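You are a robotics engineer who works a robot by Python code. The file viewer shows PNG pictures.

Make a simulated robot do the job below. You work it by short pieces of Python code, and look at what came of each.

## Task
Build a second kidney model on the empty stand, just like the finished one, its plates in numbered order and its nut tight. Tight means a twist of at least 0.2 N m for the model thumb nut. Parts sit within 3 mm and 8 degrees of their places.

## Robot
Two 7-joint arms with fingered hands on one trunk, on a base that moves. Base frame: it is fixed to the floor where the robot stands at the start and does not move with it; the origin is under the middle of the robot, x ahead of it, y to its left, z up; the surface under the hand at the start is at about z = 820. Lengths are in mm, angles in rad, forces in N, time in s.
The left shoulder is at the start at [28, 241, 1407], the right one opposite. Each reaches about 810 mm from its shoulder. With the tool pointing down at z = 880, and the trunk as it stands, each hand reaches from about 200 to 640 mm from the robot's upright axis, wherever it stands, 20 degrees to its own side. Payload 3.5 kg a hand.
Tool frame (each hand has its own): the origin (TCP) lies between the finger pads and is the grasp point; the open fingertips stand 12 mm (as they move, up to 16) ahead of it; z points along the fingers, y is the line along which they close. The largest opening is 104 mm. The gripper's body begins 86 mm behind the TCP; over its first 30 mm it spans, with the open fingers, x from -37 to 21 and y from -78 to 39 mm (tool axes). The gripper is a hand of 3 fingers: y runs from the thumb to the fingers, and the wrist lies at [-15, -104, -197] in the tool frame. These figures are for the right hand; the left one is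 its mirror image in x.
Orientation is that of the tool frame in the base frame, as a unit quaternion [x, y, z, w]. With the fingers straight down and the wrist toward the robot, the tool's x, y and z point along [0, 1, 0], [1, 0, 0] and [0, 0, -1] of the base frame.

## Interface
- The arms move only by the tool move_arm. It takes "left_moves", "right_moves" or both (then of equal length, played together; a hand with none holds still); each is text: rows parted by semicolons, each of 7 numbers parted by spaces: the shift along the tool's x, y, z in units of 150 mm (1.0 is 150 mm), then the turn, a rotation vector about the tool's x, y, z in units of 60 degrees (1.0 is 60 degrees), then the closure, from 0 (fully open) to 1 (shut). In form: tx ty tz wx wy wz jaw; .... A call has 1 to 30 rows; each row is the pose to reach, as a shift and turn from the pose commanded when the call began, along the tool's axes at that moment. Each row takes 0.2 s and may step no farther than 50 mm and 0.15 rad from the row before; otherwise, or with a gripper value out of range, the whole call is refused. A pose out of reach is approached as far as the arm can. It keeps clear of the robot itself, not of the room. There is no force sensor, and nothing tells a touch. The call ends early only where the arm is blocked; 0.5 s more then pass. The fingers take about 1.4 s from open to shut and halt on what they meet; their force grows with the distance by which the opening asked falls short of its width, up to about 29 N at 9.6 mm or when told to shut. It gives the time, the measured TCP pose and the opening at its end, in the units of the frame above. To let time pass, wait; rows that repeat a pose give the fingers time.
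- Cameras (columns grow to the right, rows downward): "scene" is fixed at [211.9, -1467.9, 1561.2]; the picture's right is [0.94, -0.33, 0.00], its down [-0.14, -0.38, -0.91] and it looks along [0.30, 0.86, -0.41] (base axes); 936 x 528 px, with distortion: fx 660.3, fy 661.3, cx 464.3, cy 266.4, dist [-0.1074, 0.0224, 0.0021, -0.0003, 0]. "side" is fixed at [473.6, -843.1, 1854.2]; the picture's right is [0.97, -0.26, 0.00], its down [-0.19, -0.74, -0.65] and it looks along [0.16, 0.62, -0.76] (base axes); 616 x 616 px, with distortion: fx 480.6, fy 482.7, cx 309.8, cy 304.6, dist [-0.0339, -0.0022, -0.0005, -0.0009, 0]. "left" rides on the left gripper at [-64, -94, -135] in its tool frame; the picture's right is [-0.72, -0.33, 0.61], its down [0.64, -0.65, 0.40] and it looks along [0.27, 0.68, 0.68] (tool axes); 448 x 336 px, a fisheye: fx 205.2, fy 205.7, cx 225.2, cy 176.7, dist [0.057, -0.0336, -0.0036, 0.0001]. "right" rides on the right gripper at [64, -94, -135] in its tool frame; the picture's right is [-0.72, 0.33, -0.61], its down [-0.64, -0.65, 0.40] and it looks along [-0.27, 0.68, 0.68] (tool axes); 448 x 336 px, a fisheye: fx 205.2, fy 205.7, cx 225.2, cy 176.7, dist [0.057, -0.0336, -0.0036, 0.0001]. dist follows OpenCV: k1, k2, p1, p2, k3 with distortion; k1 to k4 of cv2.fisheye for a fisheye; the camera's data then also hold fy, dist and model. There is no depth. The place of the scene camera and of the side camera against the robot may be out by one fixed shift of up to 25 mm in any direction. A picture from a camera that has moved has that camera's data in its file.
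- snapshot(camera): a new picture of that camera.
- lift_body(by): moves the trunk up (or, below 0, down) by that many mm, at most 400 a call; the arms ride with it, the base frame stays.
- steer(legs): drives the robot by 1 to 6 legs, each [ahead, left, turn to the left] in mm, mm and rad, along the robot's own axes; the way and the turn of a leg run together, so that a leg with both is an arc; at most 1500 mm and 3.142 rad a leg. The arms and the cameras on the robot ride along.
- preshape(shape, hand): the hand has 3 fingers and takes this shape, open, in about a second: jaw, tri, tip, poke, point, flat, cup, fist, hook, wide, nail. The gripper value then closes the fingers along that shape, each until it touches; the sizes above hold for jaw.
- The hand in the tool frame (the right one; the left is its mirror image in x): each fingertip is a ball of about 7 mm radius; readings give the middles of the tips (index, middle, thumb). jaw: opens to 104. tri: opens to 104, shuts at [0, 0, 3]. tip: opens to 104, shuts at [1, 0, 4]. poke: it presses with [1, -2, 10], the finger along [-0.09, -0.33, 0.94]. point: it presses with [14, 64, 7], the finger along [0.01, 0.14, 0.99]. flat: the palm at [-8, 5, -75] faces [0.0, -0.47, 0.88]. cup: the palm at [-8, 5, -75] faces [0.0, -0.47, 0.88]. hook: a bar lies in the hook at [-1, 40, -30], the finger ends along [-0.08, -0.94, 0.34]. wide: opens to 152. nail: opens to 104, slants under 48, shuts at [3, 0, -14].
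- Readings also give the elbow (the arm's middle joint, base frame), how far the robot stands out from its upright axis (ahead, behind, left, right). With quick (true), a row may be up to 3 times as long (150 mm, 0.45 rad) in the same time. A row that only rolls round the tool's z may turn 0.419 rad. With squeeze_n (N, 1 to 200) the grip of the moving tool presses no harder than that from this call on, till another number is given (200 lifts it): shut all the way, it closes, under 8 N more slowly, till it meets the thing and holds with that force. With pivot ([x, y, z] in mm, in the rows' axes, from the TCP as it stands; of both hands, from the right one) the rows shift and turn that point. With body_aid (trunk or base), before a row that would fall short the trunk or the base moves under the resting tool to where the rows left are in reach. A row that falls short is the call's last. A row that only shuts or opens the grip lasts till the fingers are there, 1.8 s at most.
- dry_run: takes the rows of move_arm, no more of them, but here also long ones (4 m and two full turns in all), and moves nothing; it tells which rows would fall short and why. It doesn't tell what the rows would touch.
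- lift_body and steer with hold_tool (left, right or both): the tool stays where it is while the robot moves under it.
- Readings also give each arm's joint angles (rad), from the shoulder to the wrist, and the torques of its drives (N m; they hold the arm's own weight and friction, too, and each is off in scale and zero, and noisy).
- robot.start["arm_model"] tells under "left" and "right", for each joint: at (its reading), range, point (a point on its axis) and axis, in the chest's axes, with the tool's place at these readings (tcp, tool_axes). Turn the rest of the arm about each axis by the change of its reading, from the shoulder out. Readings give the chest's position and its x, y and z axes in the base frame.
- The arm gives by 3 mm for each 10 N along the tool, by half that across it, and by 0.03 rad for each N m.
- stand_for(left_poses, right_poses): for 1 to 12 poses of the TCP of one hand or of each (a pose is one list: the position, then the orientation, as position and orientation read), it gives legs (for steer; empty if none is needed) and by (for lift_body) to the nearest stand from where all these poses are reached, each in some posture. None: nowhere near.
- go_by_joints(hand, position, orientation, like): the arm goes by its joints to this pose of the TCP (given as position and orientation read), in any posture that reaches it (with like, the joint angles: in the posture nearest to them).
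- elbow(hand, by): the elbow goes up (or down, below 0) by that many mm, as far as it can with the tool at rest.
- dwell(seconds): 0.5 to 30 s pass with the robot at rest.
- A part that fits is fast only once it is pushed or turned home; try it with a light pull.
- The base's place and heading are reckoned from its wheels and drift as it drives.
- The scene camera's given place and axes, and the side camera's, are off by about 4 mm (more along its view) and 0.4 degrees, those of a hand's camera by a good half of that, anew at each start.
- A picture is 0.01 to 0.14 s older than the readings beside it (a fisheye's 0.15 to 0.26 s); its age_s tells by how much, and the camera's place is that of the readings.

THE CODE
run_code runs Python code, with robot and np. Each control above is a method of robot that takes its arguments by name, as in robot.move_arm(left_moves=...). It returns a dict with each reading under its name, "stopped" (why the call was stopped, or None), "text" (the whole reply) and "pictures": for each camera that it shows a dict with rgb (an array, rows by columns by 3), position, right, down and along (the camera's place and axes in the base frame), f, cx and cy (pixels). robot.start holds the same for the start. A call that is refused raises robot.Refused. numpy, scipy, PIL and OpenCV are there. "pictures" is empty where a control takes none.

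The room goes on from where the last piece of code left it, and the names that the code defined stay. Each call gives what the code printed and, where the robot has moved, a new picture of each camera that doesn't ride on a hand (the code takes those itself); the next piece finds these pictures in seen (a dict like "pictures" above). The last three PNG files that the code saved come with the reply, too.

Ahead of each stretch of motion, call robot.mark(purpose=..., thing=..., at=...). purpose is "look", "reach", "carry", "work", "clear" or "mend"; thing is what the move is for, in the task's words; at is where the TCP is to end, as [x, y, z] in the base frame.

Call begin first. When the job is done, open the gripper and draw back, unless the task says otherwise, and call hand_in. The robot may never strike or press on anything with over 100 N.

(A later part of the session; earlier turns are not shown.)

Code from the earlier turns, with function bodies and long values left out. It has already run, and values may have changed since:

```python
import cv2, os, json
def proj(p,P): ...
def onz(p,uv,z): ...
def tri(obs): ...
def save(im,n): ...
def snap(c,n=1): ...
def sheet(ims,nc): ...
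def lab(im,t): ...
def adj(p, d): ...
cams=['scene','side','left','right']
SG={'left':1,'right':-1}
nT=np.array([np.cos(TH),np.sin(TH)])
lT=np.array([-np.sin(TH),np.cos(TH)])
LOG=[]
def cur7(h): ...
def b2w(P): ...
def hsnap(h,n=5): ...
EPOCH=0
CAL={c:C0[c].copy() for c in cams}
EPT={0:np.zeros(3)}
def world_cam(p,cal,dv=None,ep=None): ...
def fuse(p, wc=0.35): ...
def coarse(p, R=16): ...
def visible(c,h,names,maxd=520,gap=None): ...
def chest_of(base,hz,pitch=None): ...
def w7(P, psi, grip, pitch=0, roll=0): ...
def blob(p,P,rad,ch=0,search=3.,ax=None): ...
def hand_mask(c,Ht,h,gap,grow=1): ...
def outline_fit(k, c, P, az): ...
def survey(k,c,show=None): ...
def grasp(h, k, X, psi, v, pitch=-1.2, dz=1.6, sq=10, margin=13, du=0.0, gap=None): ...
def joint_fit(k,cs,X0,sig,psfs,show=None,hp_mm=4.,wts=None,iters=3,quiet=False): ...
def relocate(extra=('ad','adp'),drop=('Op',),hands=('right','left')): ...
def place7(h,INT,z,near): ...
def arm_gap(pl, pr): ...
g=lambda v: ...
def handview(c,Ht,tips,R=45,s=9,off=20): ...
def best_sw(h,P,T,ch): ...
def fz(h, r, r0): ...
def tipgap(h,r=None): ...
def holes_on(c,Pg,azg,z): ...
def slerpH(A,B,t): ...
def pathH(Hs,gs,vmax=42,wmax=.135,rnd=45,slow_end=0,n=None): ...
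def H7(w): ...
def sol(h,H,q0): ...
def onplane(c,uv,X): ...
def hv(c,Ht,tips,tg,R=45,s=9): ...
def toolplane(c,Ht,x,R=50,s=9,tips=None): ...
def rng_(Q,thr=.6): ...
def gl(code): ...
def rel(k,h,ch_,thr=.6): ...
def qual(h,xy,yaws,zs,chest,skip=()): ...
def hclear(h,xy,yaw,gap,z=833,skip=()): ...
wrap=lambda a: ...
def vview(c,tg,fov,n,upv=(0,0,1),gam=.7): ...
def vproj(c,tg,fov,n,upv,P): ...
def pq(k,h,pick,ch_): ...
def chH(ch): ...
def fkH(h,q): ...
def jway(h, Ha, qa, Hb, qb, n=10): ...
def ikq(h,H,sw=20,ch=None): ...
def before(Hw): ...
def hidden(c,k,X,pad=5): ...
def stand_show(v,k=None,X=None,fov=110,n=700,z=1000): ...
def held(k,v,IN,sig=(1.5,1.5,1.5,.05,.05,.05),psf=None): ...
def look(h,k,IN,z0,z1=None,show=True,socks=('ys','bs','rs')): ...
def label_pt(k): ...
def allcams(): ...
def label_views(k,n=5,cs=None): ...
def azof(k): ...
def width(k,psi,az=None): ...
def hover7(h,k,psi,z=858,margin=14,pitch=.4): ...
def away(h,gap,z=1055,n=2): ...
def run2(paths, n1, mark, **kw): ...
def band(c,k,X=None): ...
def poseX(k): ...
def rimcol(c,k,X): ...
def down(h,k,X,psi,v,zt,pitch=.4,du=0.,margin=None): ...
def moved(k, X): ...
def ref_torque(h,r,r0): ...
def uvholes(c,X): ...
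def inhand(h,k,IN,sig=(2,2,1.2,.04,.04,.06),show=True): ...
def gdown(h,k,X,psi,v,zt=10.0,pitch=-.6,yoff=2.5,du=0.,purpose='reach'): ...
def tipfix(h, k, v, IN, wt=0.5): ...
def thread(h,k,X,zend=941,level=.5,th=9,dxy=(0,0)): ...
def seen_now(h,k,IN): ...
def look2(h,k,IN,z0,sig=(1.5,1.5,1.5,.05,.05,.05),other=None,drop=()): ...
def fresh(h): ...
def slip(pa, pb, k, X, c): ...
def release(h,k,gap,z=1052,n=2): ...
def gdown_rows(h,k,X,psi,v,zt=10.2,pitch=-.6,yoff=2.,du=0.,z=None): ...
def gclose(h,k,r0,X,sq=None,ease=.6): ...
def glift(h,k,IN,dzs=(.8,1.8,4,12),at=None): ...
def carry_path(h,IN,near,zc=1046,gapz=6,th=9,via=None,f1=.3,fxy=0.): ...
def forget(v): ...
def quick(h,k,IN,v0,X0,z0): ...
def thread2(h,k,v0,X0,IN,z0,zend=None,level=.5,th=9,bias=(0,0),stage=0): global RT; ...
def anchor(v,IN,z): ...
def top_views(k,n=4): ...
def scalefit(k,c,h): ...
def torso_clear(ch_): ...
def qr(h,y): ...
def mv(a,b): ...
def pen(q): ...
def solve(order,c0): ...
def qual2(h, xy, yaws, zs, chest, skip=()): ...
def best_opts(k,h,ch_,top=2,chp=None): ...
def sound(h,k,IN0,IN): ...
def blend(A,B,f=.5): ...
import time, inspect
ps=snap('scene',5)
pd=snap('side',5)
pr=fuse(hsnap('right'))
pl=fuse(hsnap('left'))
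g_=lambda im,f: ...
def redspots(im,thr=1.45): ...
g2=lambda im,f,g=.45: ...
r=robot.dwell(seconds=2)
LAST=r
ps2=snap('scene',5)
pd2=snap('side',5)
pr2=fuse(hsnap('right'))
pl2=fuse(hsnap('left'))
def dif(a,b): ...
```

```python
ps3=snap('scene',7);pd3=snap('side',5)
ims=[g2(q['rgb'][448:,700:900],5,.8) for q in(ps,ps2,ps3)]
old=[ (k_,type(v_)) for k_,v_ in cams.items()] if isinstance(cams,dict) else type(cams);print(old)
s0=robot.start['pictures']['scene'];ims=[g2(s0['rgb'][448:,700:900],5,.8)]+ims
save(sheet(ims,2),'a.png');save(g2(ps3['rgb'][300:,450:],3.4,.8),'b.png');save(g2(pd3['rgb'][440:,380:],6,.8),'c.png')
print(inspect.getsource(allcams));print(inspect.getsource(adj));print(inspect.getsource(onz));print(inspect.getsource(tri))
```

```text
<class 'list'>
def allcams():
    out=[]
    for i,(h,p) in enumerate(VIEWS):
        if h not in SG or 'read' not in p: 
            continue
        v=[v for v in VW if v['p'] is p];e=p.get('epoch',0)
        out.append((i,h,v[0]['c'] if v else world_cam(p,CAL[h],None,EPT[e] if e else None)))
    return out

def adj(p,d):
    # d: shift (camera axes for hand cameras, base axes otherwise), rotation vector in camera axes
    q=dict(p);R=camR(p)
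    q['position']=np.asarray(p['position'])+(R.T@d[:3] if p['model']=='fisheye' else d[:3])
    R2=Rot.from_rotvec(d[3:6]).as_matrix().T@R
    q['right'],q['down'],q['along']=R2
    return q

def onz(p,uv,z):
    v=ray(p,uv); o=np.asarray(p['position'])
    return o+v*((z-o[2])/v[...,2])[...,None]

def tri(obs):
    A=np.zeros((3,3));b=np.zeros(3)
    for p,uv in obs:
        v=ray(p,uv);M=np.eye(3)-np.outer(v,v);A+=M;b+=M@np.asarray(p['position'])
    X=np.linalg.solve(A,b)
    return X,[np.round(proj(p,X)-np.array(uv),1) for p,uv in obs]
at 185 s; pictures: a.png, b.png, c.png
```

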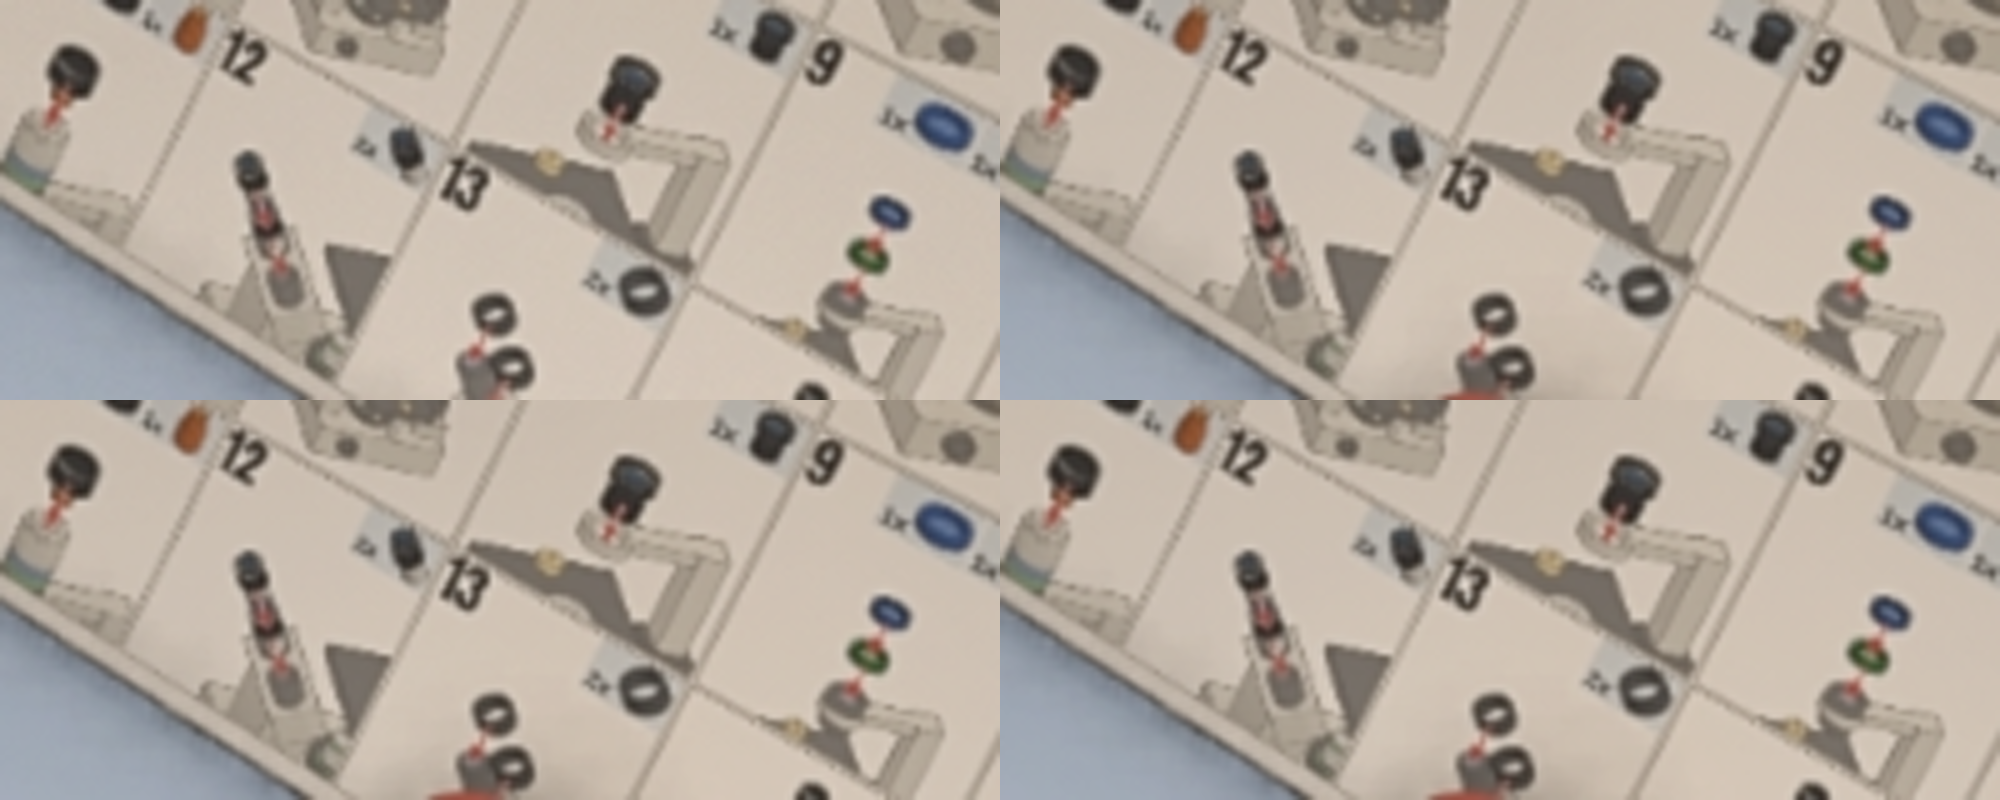

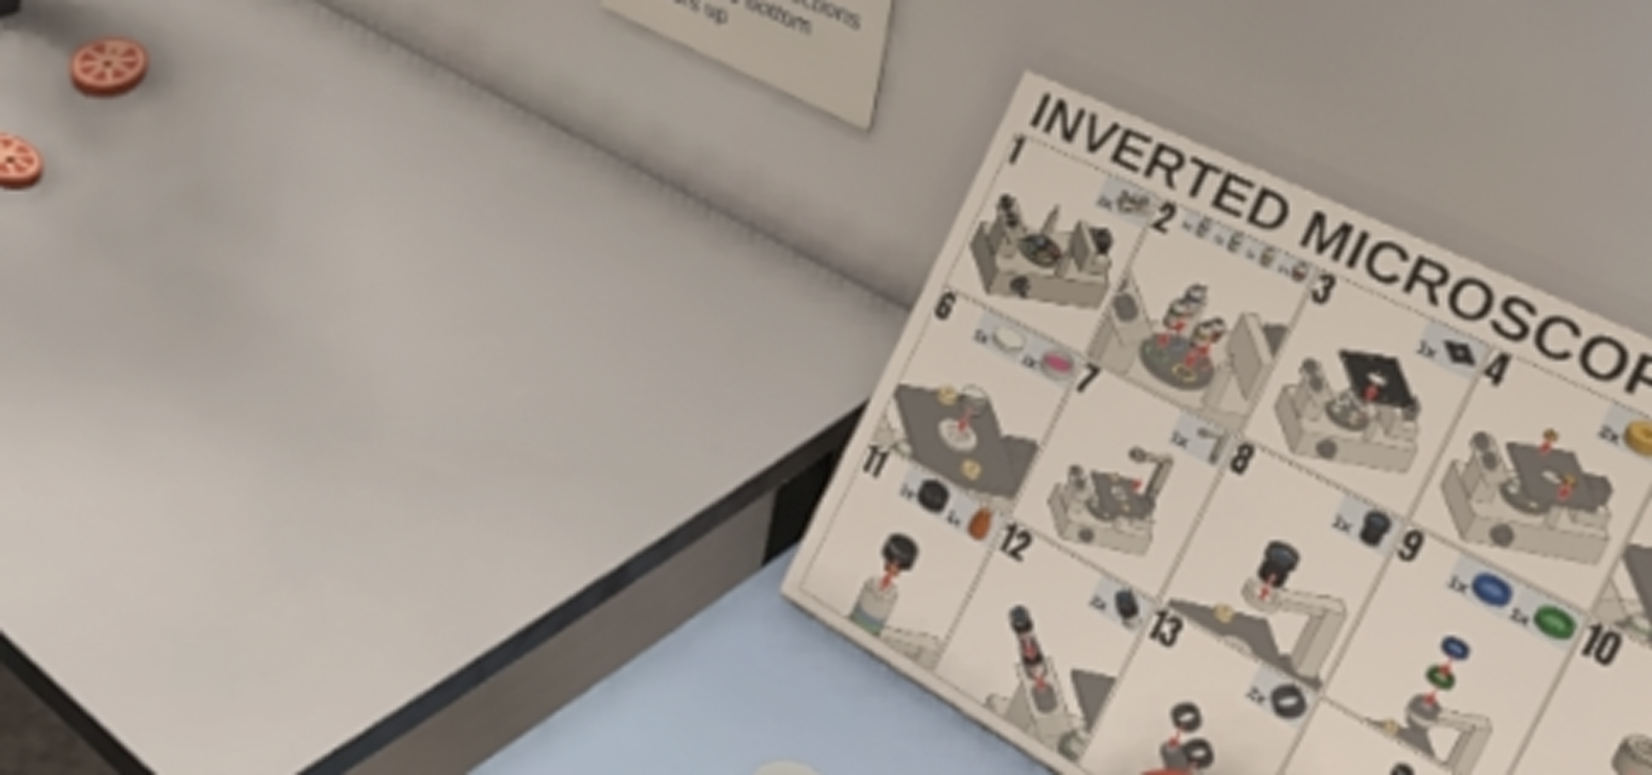

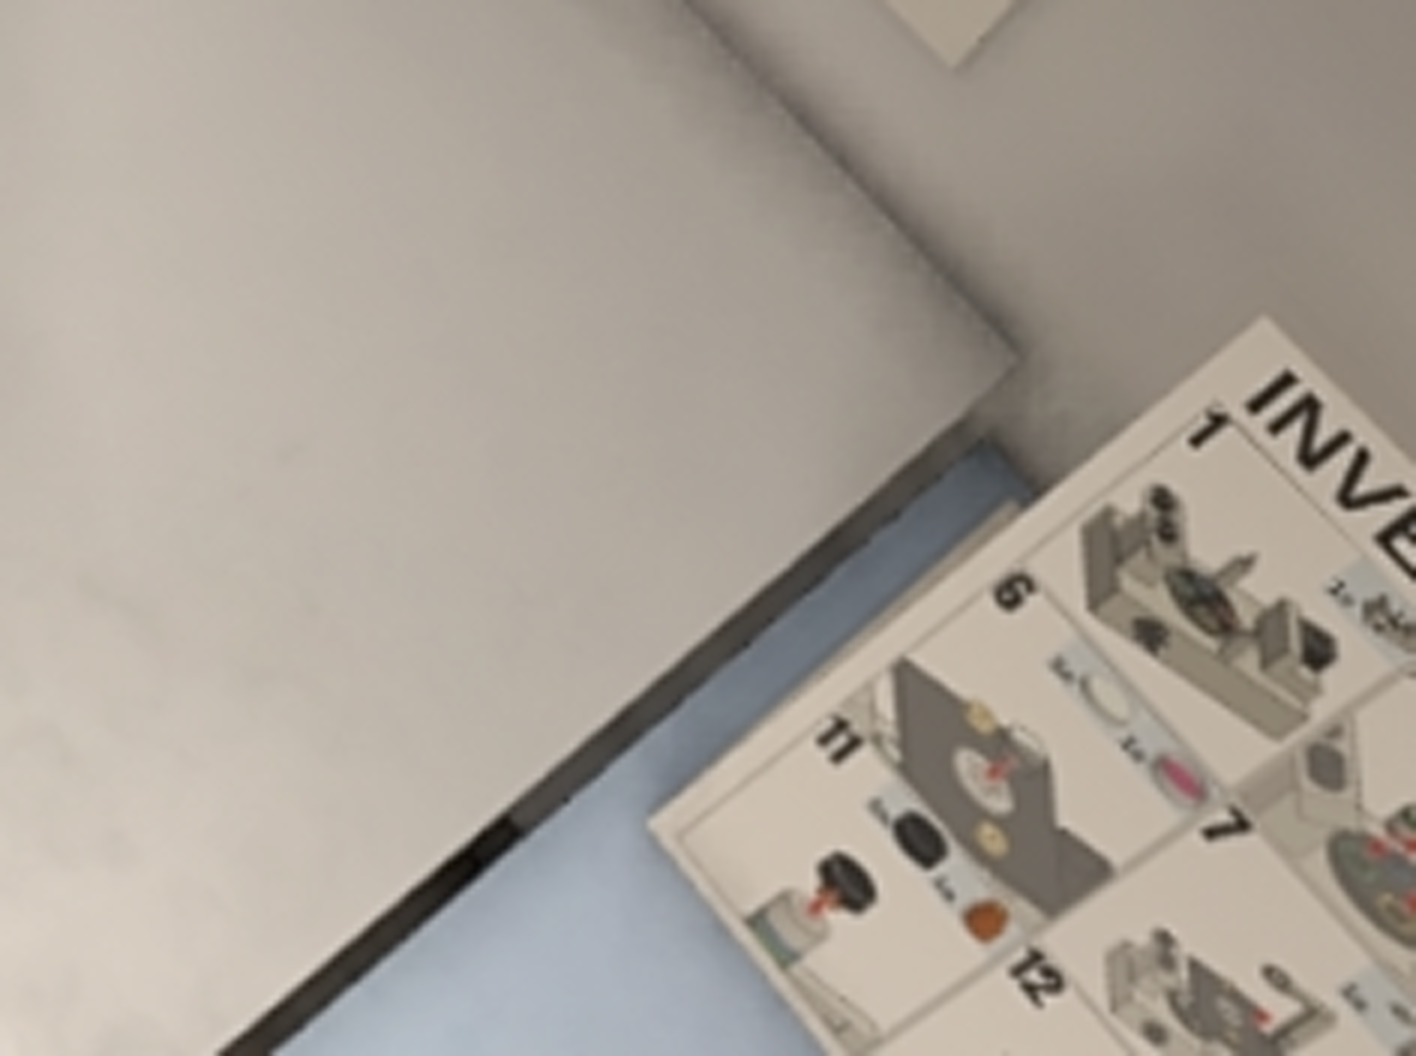

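```python
cS=adj(ps3,CAL['scene']);cD=adj(pd3,CAL['side'])
dl=lambda P:np.r_[P[:2]@nT,P[:2]@lT,P[2:]].round(0)
TLb,e=tri([(cS,(450+1026/3.4-.35,300+71/3.4-.35)),(cD,(380+1265/6-.4,440+317/6-.4))]);print('board top left',TLb.round(0),dl(TLb),e)
BLb,e=tri([(cS,(450+781/3.4-.35,300+594/3.4-.35)),(cD,(380+648/6-.4,440+824/6-.4))]);print('board bottom left',BLb.round(0),dl(BLb),e)
zb=BLb[2]-3
print('main table far right corner',dl(onz(cD,np.array((380+1020/6,440+358/6)),820.6)),'edge',dl(onz(cD,np.array((380+220/6,440+1054/6)),820.6)))
print('blue corner',dl(onz(cD,np.array((380+985/6,440+440/6)),zb)),dl(onz(cD,np.array((380+275/6,440+1054/6)),zb)),dl(onz(cS,np.array((450+470/3.4,527)),zb)))
print('board foot',dl(onz(cS,np.array((450+1050/3.4,527)),zb)),dl(onz(cD,np.array((380+830/6,615)),zb)))
for z_ in(zb+9,zb+30,zb+50,zb+60,zb+72): print('plate top',z_.round(0),dl(onz(cS,np.array((793.,526.3)),z_)))
print('grey thing',dl(onz(cS,np.array((450+788/3.4,300+762/3.4)),zb+10)))
# earlier hand-camera views that show the blue table
tgt=onz(cS,np.array((793.,526.3)),zb+50);ims=[]
for i,h_,c_ in allcams():
    uv=proj(c_,tgt);ang=np.degrees(np.arccos((tgt-c_['position'])@c_['along']/np.linalg.norm(tgt-c_['position'])))
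    if 0<uv[0]<448 and 0<uv[1]<336 and ang<62: print(i,h_,uv.round(0),np.round(c_['position']));ims.append(lab(vview(c_,tgt,900,400),str(i)))
save(sheet(ims[:12],4),'a.png')
```

```text
board top left [1013. -722. 1025.] [  736. -1002.  1025.] [array([-0.,  0.]), array([0., 0.])]
board bottom left [ 872. -769.  762.] [  588. -1003.   762.] [array([-0.1,  0. ]), array([0.1, 0. ])]
main table far right corner [ 787. -970.  821.] edge [ 408. -974.  821.]
blue corner [ 788. -983.  759.] [ 437. -984.  759.] [ 371. -984.  759.]
board foot [  589. -1162.   759.] [  590. -1086.   759.]
plate top 768.0 [  624. -1202.   768.]
plate top 789.0 [  601. -1209.   789.]
plate top 809.0 [  579. -1216.   809.]
plate top 819.0 [  568. -1220.   819.]
plate top 831.0 [  554. -1224.   831.]
grey thing [  486. -1082.   769.]
2 right [364. 272.] [ 286. -158. 1100.]
3 right [388. 275.] [ 277. -140.  988.]
4 right [392. 274.] [ 273. -141.  965.]
5 right [347. 332.] [ 488.  -34. 1196.]
6 right [357. 323.] [ 487.  -29. 1156.]
7 right [358. 331.] [ 483.  -36. 1148.]
8 right [368. 329.] [ 483.  -36. 1096.]
9 right [373. 328.] [ 482.  -35. 1075.]
10 left [232.  38.] [ 488.  407. 1275.]
11 right [261. 161.] [ 337. -415. 1314.]
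12 left [215.  18.] [ 489.  407. 1094.]
13 left [212.   5.] [533. 422. 982.]
14 left [211.   3.] [536. 421. 963.]
15 left [228.  35.] [ 480.  397. 1201.]
16 right [280. 227.] [ 473. -428. 1311.]
17 left [265.   8.] [ 387.  392. 1202.]
24 left [334. 228.] [ 403.  -92. 1234.]
27 left [334. 229.] [ 402.  -93. 1234.]
29 left [334. 229.] [ 403.  -92. 1234.]
31 left [334. 229.] [ 403.  -92. 1234.]
33 left [334. 229.] [ 403.  -92. 1234.]
55 left [182.  88.] [ 508.  -10. 1158.]
56 left [171.  81.] [ 505.   -5. 1072.]
57 left [171.  81.] [ 505.   -5. 1074.]
59 left [179.  88.] [ 505.   -5. 1132.]
61 left [118.  99.] [ 552.  -12. 1149.]
63 left [118.  98.] [ 552.  -12. 1148.]
65 left [118.  98.] [ 552.  -12. 1148.]
67 left [175.  87.] [ 512.   -7. 1133.]
69 left [175.  85.] [ 513.   -9. 1128.]
71 left [174.  84.] [ 513.   -9. 1122.]
72 left [174.  84.] [ 513.   -9. 1122.]
74 left [167.  78.] [ 513.  -10. 1074.]
79 left [117. 110.] [229. 200. 983.]
81 left [117. 110.] [229. 200. 983.]
85 left [117. 110.] [228. 200. 983.]
86 left [113. 108.] [229. 200. 963.]
87 left [123. 115.] [ 228.  198. 1037.]
89 left [184.  91.] [ 504.   -8. 1153.]
91 left [184.  87.] [ 503.   -8. 1141.]
92 left [180.  86.] [ 504.   -7. 1123.]
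93 left [172.  80.] [ 504.   -7. 1067.]
103 right [352. 168.] [788. -48. 988.]
104 right [365. 186.] [773. -49. 966.]
105 right [366. 186.] [773. -48. 966.]
106 right [365. 187.] [774. -49. 967.]
107 right [363. 188.] [773. -49. 979.]
at 185 s; pictures: a.png
```

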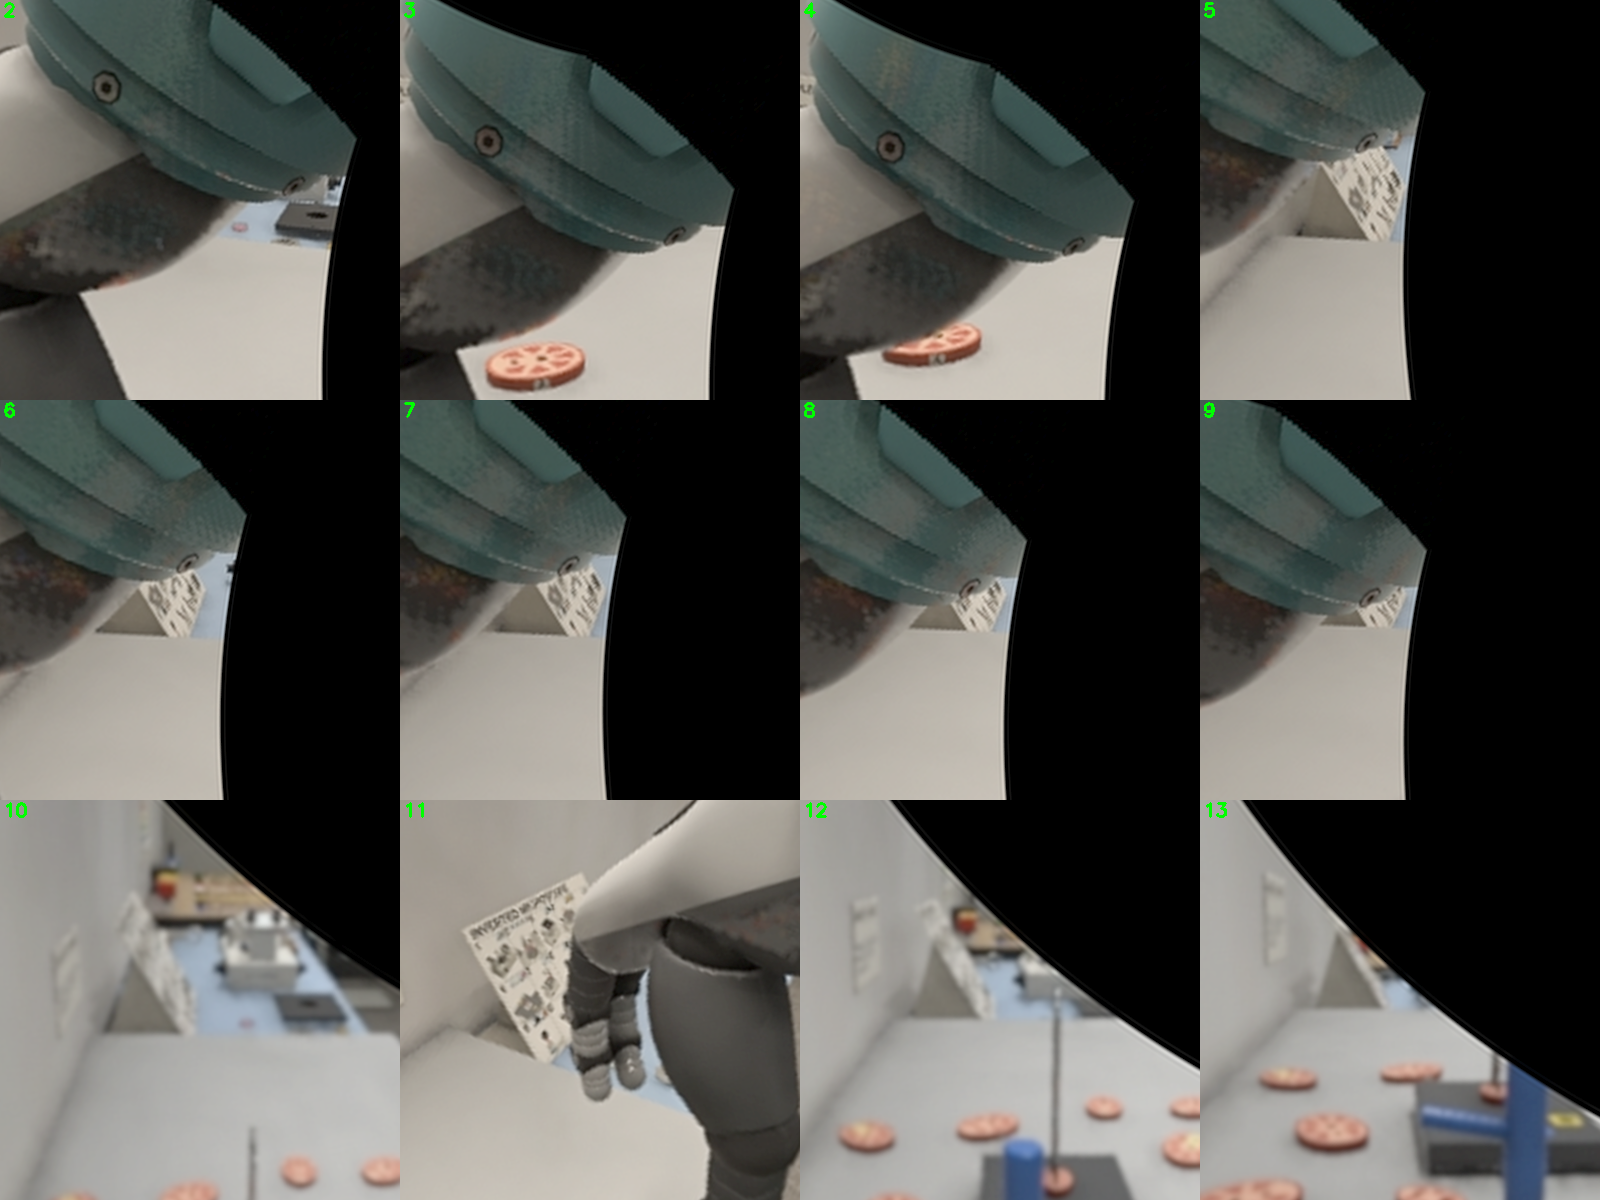

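```python
AC={i:(h_,c_) for i,h_,c_ in allcams()}
P3=lambda d,l,z:np.r_[d*nT+l*lT,z]
tg=P3(420,-1300,760);ims=[lab(vview(AC[i][1],tg,1100,650),str(i)) for i in(10,15,16,24,55,61)];save(sheet(ims,3),'a.png')
tg=P3(0,-1100,200);ims=[]
for i,(h_,c_) in AC.items():
    uv=proj(c_,tg);ang=np.degrees(np.arccos((tg-c_['position'])@c_['along']/np.linalg.norm(tg-c_['position'])))
    if 0<uv[0]<300 and 0<uv[1]<336 and ang<58: ims.append((i,c_))
print([i for i,_ in ims])
sel=ims[::max(1,len(ims)//6)][:6];save(sheet([lab(vview(c_,tg,2200,600),str(i)) for i,c_ in sel],3),'b.png')
```

```text
[11, 61, 63, 65, 79, 81, 85, 86, 87, 103, 104, 105, 106, 107]
at 185 s; pictures: a.png, b.png
```

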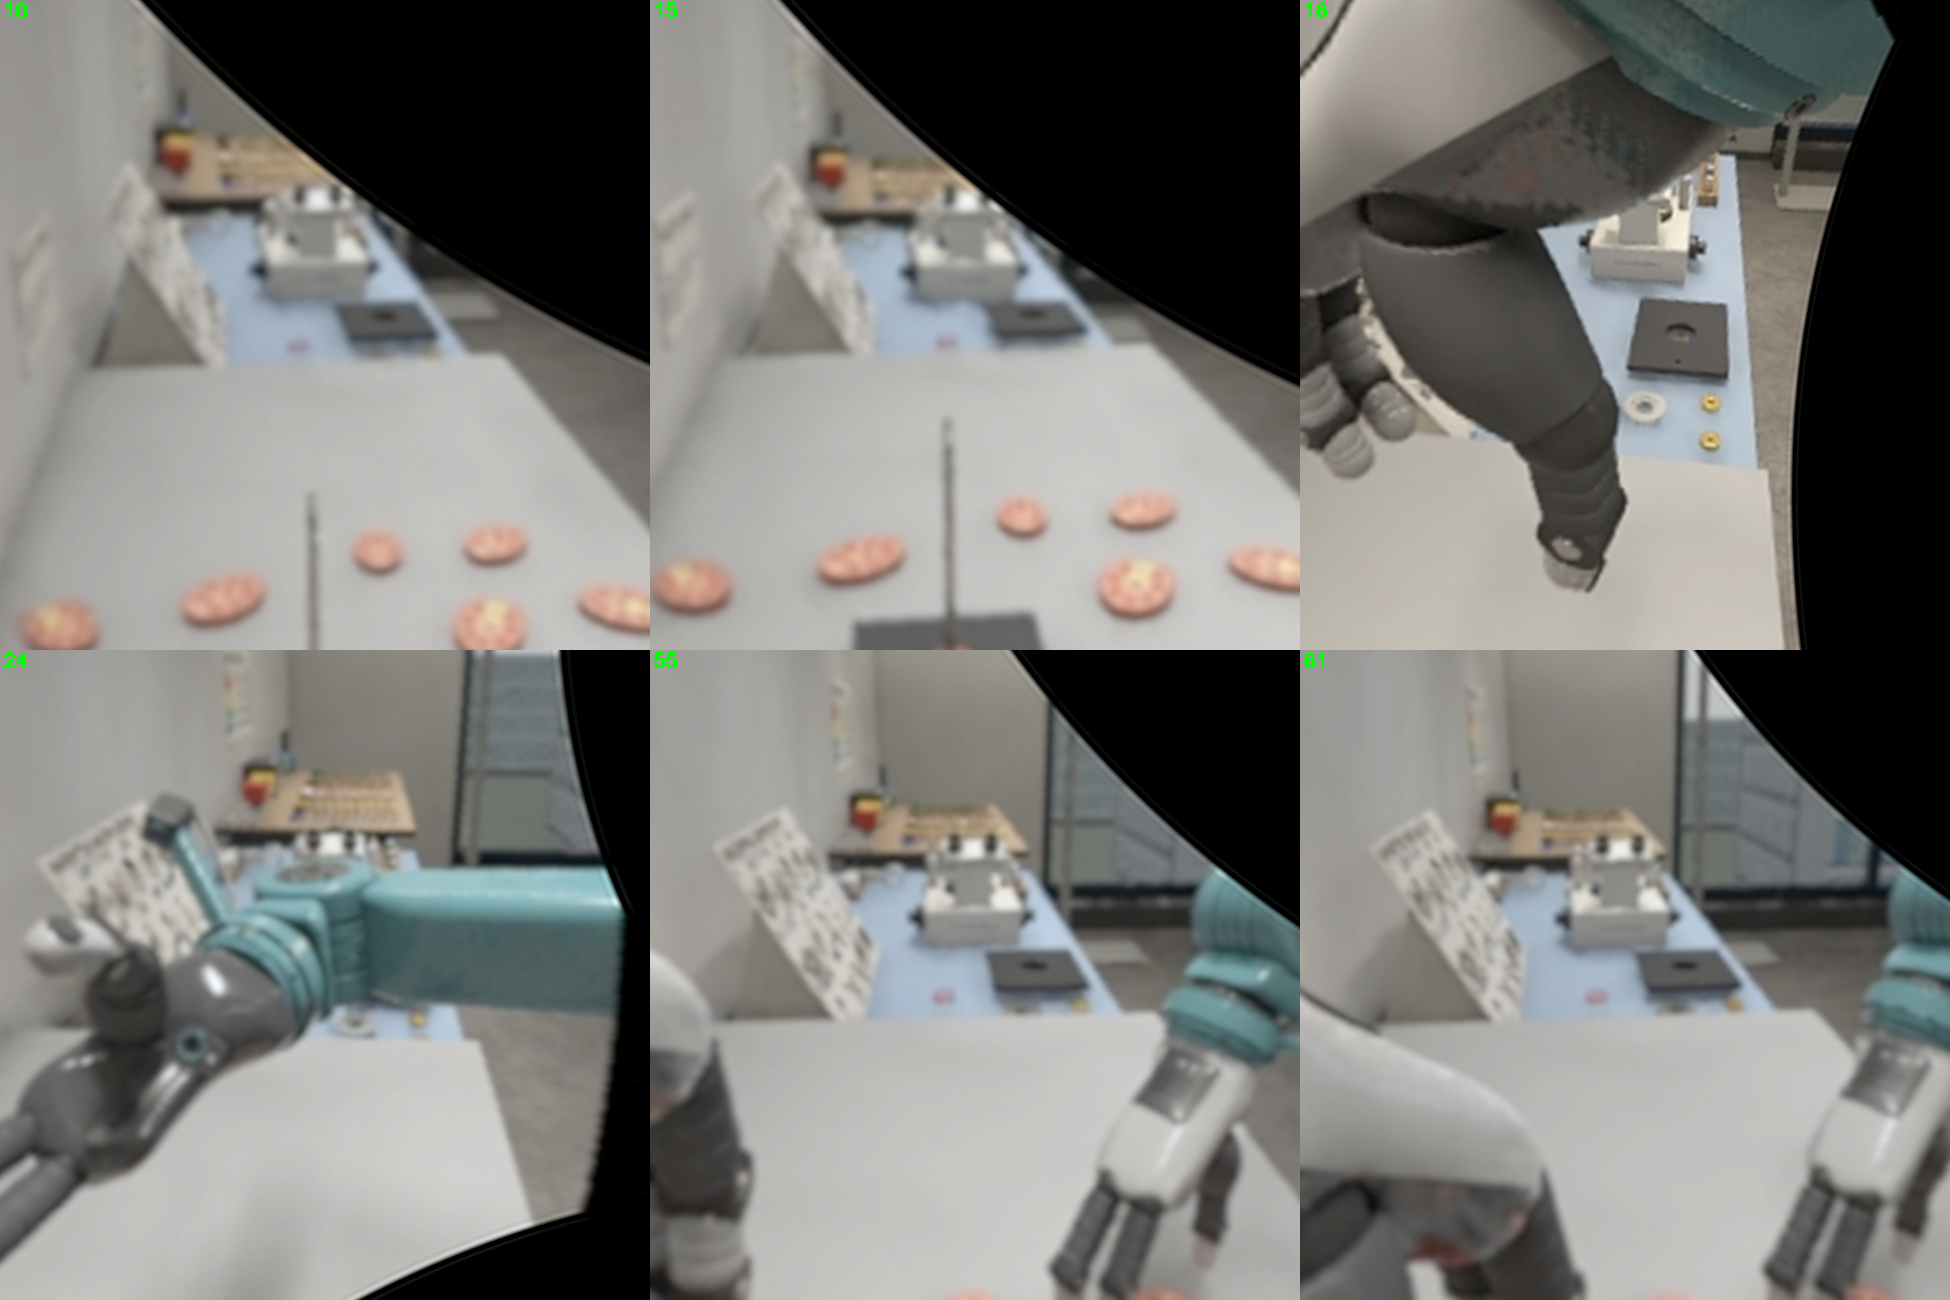

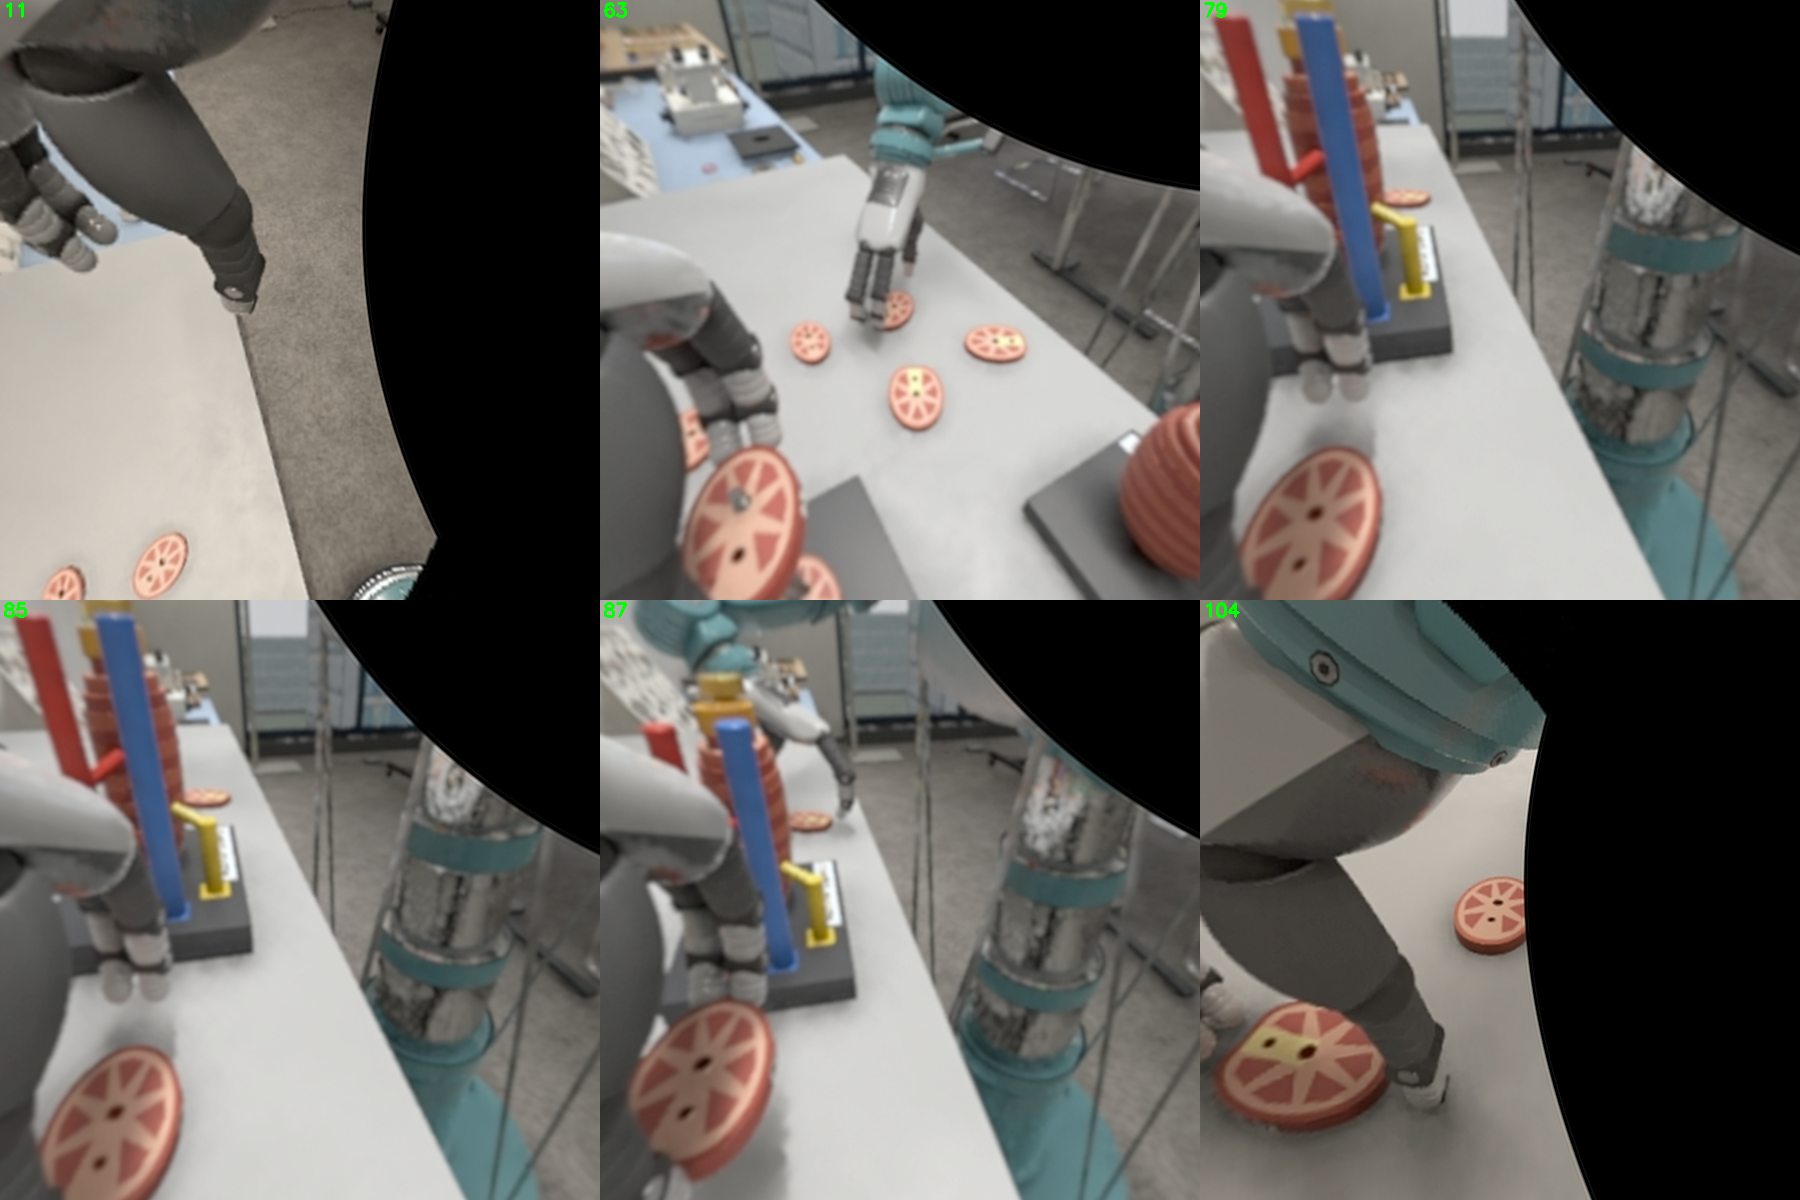

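```python
for cm,r_ in LOG:
    for h_ in SG:
        if r_[h_+'_finger_gap']<80 and r_[h_+'_position'][2]<1035 and not (h_=='left' and r_['time_s']>150):
            t=np.array(r_[h_+'_fingertips']);print('%.1f'%r_['time_s'],h_[0],np.round(r_[h_+'_position']).astype(int).tolist(),'gap',r_[h_+'_finger_gap'],t.tolist())
```

```text
1.9 r [393, -197, 965] gap 54.8 [[6.4, 32.7, 4.5], [-10.3, 36.2, 3.8], [-0.6, -33.9, 3.3]]
3.5 r [383, -175, 851] gap 43.5 [[6.2, 29.0, 4.5], [-9.9, 29.3, 4.1], [-0.2, -30.1, 2.6]]
4.6 r [383, -175, 831] gap 39.7 [[5.5, 27.0, 4.1], [-10.5, 26.5, 4.3], [0.9, -27.0, 2.7]]
5.9 r [383, -176, 833] gap 16.1 [[5.6, 16.0, 5.2], [-11.0, 16.3, 4.8], [-0.3, -20.6, 4.6]]
9.9 r [596, -67, 1021] gap 17.3 [[4.1, 14.9, 4.1], [-10.6, 15.4, 3.3], [1.0, -18.8, 2.8]]
11.1 r [595, -68, 1014] gap 17.1 [[4.1, 14.9, 4.1], [-10.6, 15.4, 3.3], [1.0, -18.8, 2.8]]
13.1 r [594, -70, 962] gap 17.1 [[6.2, 15.5, 4.0], [-10.7, 15.6, 4.3], [-0.5, -18.0, 2.6]]
14.2 r [593, -69, 944] gap 17.6 [[6.2, 15.5, 4.0], [-10.7, 15.6, 4.3], [-0.5, -18.0, 2.6]]
15.5 r [592, -69, 944] gap 39.4 [[6.5, 28.9, 3.4], [-11.1, 28.1, 3.7], [0.6, -28.7, 3.8]]
24.9 l [636, 373, 852] gap 56.5 [[-5.7, 35.3, 3.5], [10.7, 34.5, 3.9], [0.4, -35.8, 2.5]]
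24.9 r [404, -505, 997] gap 66.6 [[6.3, 39.9, 4.4], [-10.6, 40.0, 4.2], [-0.4, -40.7, 3.2]]
26.0 l [639, 373, 832] gap 56.5 [[-5.7, 35.3, 3.5], [10.7, 34.5, 3.9], [0.4, -35.8, 2.5]]
26.0 r [404, -505, 997] gap 66.6 [[6.3, 39.9, 4.4], [-10.6, 40.0, 4.2], [-0.4, -40.7, 3.2]]
27.5 l [639, 373, 832] gap 32.2 [[-5.8, 21.5, 3.9], [11.0, 21.8, 3.6], [-0.4, -25.5, 3.4]]
27.5 r [404, -505, 997] gap 66.6 [[6.3, 39.9, 4.4], [-10.6, 40.0, 4.2], [-0.4, -40.7, 3.2]]
28.9 l [583, 350, 894] gap 31.3 [[-5.8, 21.5, 3.9], [11.0, 20.3, 4.1], [-1.3, -25.4, 2.6]]
28.9 r [404, -505, 997] gap 66.6 [[6.3, 39.9, 4.4], [-10.6, 40.0, 4.2], [-0.4, -40.7, 3.2]]
39.4 l [598, 18, 878] gap 52.9 [[-6.2, 33.9, 3.7], [10.5, 34.7, 4.1], [0.1, -35.5, 3.0]]
40.5 l [598, 16, 856] gap 48.6 [[-5.7, 30.8, 4.1], [10.5, 30.8, 4.3], [-0.5, -33.7, 3.1]]
41.1 l [597, 15, 857] gap 40.7 [[-5.6, 24.8, 4.0], [11.2, 25.1, 4.8], [0.7, -31.3, 3.7]]
42.4 l [596, 16, 857] gap 27.6 [[-5.9, 17.2, 3.6], [11.3, 18.1, 4.4], [0.4, -29.3, 3.6]]
43.7 l [597, 17, 882] gap 27.2 [[-5.9, 17.2, 3.6], [11.3, 18.1, 4.4], [-0.2, -28.0, 2.7]]
62.1 l [395, 304, 1028] gap 76.7 [[-7.4, 44.5, 4.3], [10.7, 44.8, 4.2], [0.4, -44.5, 3.3]]
62.1 r [593, -68, 1016] gap 43.6 [[6.4, 28.6, 3.6], [-10.6, 26.2, 3.8], [-0.2, -33.3, 2.8]]
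63.2 l [395, 304, 1028] gap 76.7 [[-7.4, 44.5, 4.3], [10.7, 44.8, 4.2], [0.4, -44.5, 3.3]]
63.2 r [594, -68, 1000] gap 43.6 [[6.4, 28.6, 3.6], [-10.6, 26.2, 3.8], [-0.2, -33.3, 2.8]]
65.2 l [395, 304, 1028] gap 76.7 [[-7.4, 44.5, 4.3], [10.7, 44.8, 4.2], [0.4, -44.5, 3.3]]
65.2 r [595, -68, 940] gap 43.5 [[6.4, 28.6, 3.6], [-10.9, 26.2, 3.0], [-0.2, -33.3, 2.8]]
69.9 l [415, 301, 858] gap 75.6 [[-5.8, 44.1, 4.0], [11.2, 43.6, 4.5], [0.4, -44.5, 3.3]]
70.8 l [415, 303, 834] gap 75.6 [[-5.8, 44.1, 4.0], [11.2, 43.6, 4.5], [0.4, -44.5, 3.3]]
71.3 l [414, 304, 833] gap 75.6 [[-5.8, 44.1, 4.0], [11.2, 43.6, 4.5], [0.4, -44.5, 3.3]]
72.8 l [414, 304, 833] gap 55.4 [[-6.1, 29.1, 3.8], [11.4, 32.9, 4.2], [0.2, -40.4, 3.2]]
73.9 l [413, 304, 864] gap 33.9 [[-6.2, 19.5, 4.6], [10.8, 23.2, 3.4], [-0.3, -25.5, 3.0]]
77.7 l [410, 299, 832] gap 55.5 [[-5.7, 33.6, 4.3], [11.2, 34.8, 4.0], [0.1, -36.0, 2.9]]
78.0 l [410, 299, 832] gap 55.5 [[-5.7, 33.6, 4.3], [11.2, 34.8, 4.0], [0.1, -36.0, 2.9]]
79.5 l [410, 299, 832] gap 36.2 [[-6.7, 21.2, 3.5], [11.3, 22.2, 3.8], [-0.5, -30.8, 2.9]]
82.4 l [411, 299, 839] gap 36.1 [[-6.7, 21.2, 3.5], [11.3, 22.2, 3.8], [-0.5, -30.8, 2.9]]
88.0 l [407, 302, 848] gap 72.9 [[-6.0, 42.9, 3.7], [10.5, 42.9, 4.1], [0.2, -44.6, 2.6]]
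89.2 l [412, 302, 832] gap 72.8 [[-6.0, 42.9, 3.7], [10.5, 42.9, 4.1], [1.0, -44.9, 2.4]]
90.1 l [411, 301, 832] gap 55.5 [[-5.7, 33.0, 3.6], [10.5, 32.9, 4.5], [0.0, -37.9, 1.8]]
91.6 l [411, 304, 843] gap 53.5 [[-5.8, 32.4, 3.4], [10.5, 32.9, 4.5], [0.6, -37.2, 3.5]]
95.7 l [595, -77, 1027] gap 53.5 [[-6.3, 32.9, 4.3], [11.3, 33.3, 3.2], [0.0, -35.8, 3.4]]
98.6 l [591, -73, 943] gap 33.8 [[-6.1, 24.8, 5.1], [11.0, 21.9, 4.5], [-0.7, -26.4, 3.1]]
102.4 l [597, -76, 996] gap 73.7 [[-6.2, 41.4, 3.9], [10.8, 45.1, 4.0], [-0.2, -43.6, 2.8]]
103.7 l [597, -74, 995] gap 58.5 [[-6.3, 32.9, 4.3], [11.3, 29.2, 4.3], [-0.2, -41.7, 3.6]]
104.5 l [597, -74, 995] gap 53.0 [[-5.7, 29.7, 3.8], [12.1, 29.6, 3.7], [-0.1, -39.3, 3.4]]
105.9 l [595, -74, 1001] gap 52.0 [[-5.7, 29.7, 3.8], [11.8, 27.7, 4.2], [-0.1, -39.3, 3.4]]
106.9 l [597, -75, 996] gap 51.1 [[-6.6, 30.0, 3.5], [11.4, 28.0, 4.0], [0.1, -39.9, 3.3]]
107.8 l [597, -74, 989] gap 51.0 [[-6.6, 30.0, 3.5], [11.4, 28.0, 4.0], [0.1, -39.9, 3.3]]
109.3 l [597, -76, 940] gap 51.8 [[-6.6, 30.0, 3.5], [11.4, 28.0, 4.0], [0.1, -39.9, 3.3]]
116.3 r [494, -342, 832] gap 65.5 [[6.3, 38.9, 4.6], [-11.3, 37.8, 3.3], [0.0, -43.7, 2.6]]
117.3 r [494, -342, 832] gap 58.9 [[5.6, 33.9, 4.1], [-10.7, 34.0, 3.9], [0.9, -41.6, 2.8]]
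118.5 r [492, -342, 842] gap 58.2 [[5.9, 34.7, 3.9], [-10.7, 34.0, 3.9], [-0.3, -40.2, 2.9]]
121.4 r [594, -70, 1024] gap 59.1 [[5.9, 34.7, 3.9], [-10.7, 34.0, 3.9], [-0.3, -40.2, 2.9]]
122.5 r [592, -73, 1013] gap 59.1 [[5.9, 34.7, 3.9], [-10.7, 34.0, 3.9], [-0.3, -40.2, 2.9]]
123.8 r [593, -71, 994] gap 59.5 [[5.9, 34.7, 3.9], [-10.7, 34.0, 3.9], [-0.3, -40.2, 2.9]]
125.1 r [592, -71, 939] gap 59.6 [[5.9, 34.7, 3.9], [-10.7, 34.0, 3.9], [-0.3, -40.2, 2.9]]
131.8 l [306, 121, 832] gap 68.5 [[-6.6, 38.7, 3.8], [10.7, 39.6, 4.3], [0.2, -39.1, 4.0]]
133.9 l [305, 119, 906] gap 60.6 [[-6.1, 37.3, 4.0], [10.5, 36.9, 3.5], [0.0, -38.8, 2.9]]
137.1 l [594, -74, 1025] gap 62.5 [[-6.1, 37.3, 4.0], [10.5, 36.9, 3.5], [-0.2, -39.5, 2.9]]
138.2 l [593, -74, 1012] gap 62.9 [[-6.1, 37.3, 4.0], [10.5, 36.9, 3.5], [0.0, -38.6, 2.3]]
139.5 l [593, -74, 994] gap 63.5 [[-6.1, 37.3, 4.0], [10.5, 36.9, 3.5], [0.0, -38.6, 2.3]]
140.9 l [594, -75, 939] gap 63.5 [[-6.1, 37.3, 4.0], [10.5, 36.9, 3.5], [0.0, -38.6, 2.3]]
148.1 r [389, -269, 832] gap 66.0 [[6.3, 37.1, 4.2], [-10.9, 37.2, 4.4], [0.4, -41.9, 3.1]]
149.7 r [388, -270, 844] gap 63.0 [[6.1, 36.3, 3.9], [-10.9, 36.1, 4.1], [-0.3, -40.4, 2.8]]
152.7 r [594, -77, 1024] gap 63.4 [[6.1, 36.3, 3.9], [-10.9, 36.1, 4.1], [-0.3, -40.4, 2.8]]
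153.9 r [596, -75, 1012] gap 63.5 [[6.1, 36.3, 3.9], [-10.9, 36.1, 4.1], [-0.3, -40.4, 2.8]]
155.2 r [595, -75, 995] gap 63.5 [[6.1, 36.3, 3.9], [-10.9, 36.1, 4.1], [-0.3, -40.4, 2.8]]
156.5 r [596, -74, 940] gap 63.6 [[6.1, 36.3, 3.9], [-10.9, 36.1, 4.1], [-0.3, -40.4, 2.8]]
172.2 r [809, -150, 832] gap 69.5 [[5.7, 40.0, 4.4], [-10.6, 39.9, 4.2], [-0.6, -43.8, 3.1]]
173.1 r [811, -151, 832] gap 61.7 [[6.0, 36.7, 4.7], [-10.5, 36.7, 4.0], [0.3, -40.6, 3.0]]
174.4 r [812, -150, 844] gap 61.6 [[5.7, 34.8, 4.5], [-10.5, 36.7, 4.0], [0.3, -40.6, 3.0]]
179.1 r [593, -73, 1021] gap 0.1 [[5.8, 3.1, 4.2], [-11.4, 3.3, 3.0], [-0.9, -5.5, 2.1]]
at 185 s; pictures: none, as the robot has not moved
```

```python
cl_=world_cam(pl2,CAL['left'],None,EPT[EPOCH])
# leg feet and tops in the left camera picture (read off the enlarged crop)
for nm,uv in(('main leg foot',(200+(1385-910)/3,655/3)),('green leg foot',(200+(1350-910)/3,678/3))): print(nm,dl(onz(cl_,np.array(uv),0)))
print('main table corner',dl(onz(cl_,np.array((200+(1297-910)/3,452/3)),820.6)))
b_=b2w(np.r_[LAST['robot x, y, heading'][:2],0])
for uv in((83,510),(110,560),(150,571),(190,558),(222,505),(86,480)):
    for z_ in(60,120): print(uv,z_,np.linalg.norm(onz(cD,np.array(uv,float),z_)[:2]-b_[:2]).round(0),end=' | ')
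print()
im=g2(ps3['rgb'],1.8,.6)
for l_ in(215,-935):
  for d_ in(250,):
    for z_ in range(0,800,40): q=proj(cS,P3(d_,l_,z_));cv2.circle(im,(int(q[0]*1.8),int(q[1]*1.8)),2,(0,255,0),-1)
save(im,'a.png')
im=g2(pl2['rgb'],3,.6)
for d_ in(230,250,270):
  for l_ in(215,):
    for z_ in range(0,800,40): q=proj(cl_,P3(d_,l_,z_));cv2.circle(im,(int(q[0]*3),int(q[1]*3)),1,(0,255,0),-1)
save(im,'b.png')
```

```text
main leg foot [264. 195.   0.]
green leg foot [264. 272.   0.]
main table corner [208. 225. 821.]
(83, 510) 60 302.0 | (83, 510) 120 276.0 | (110, 560) 60 241.0 | (110, 560) 120 237.0 | (150, 571) 60 213.0 | (150, 571) 120 224.0 | (190, 558) 60 206.0 | (190, 558) 120 225.0 | (222, 505) 60 205.0 | (222, 505) 120 216.0 | (86, 480) 60 337.0 | (86, 480) 120 304.0 |
at 185 s; pictures: a.png, b.png
```

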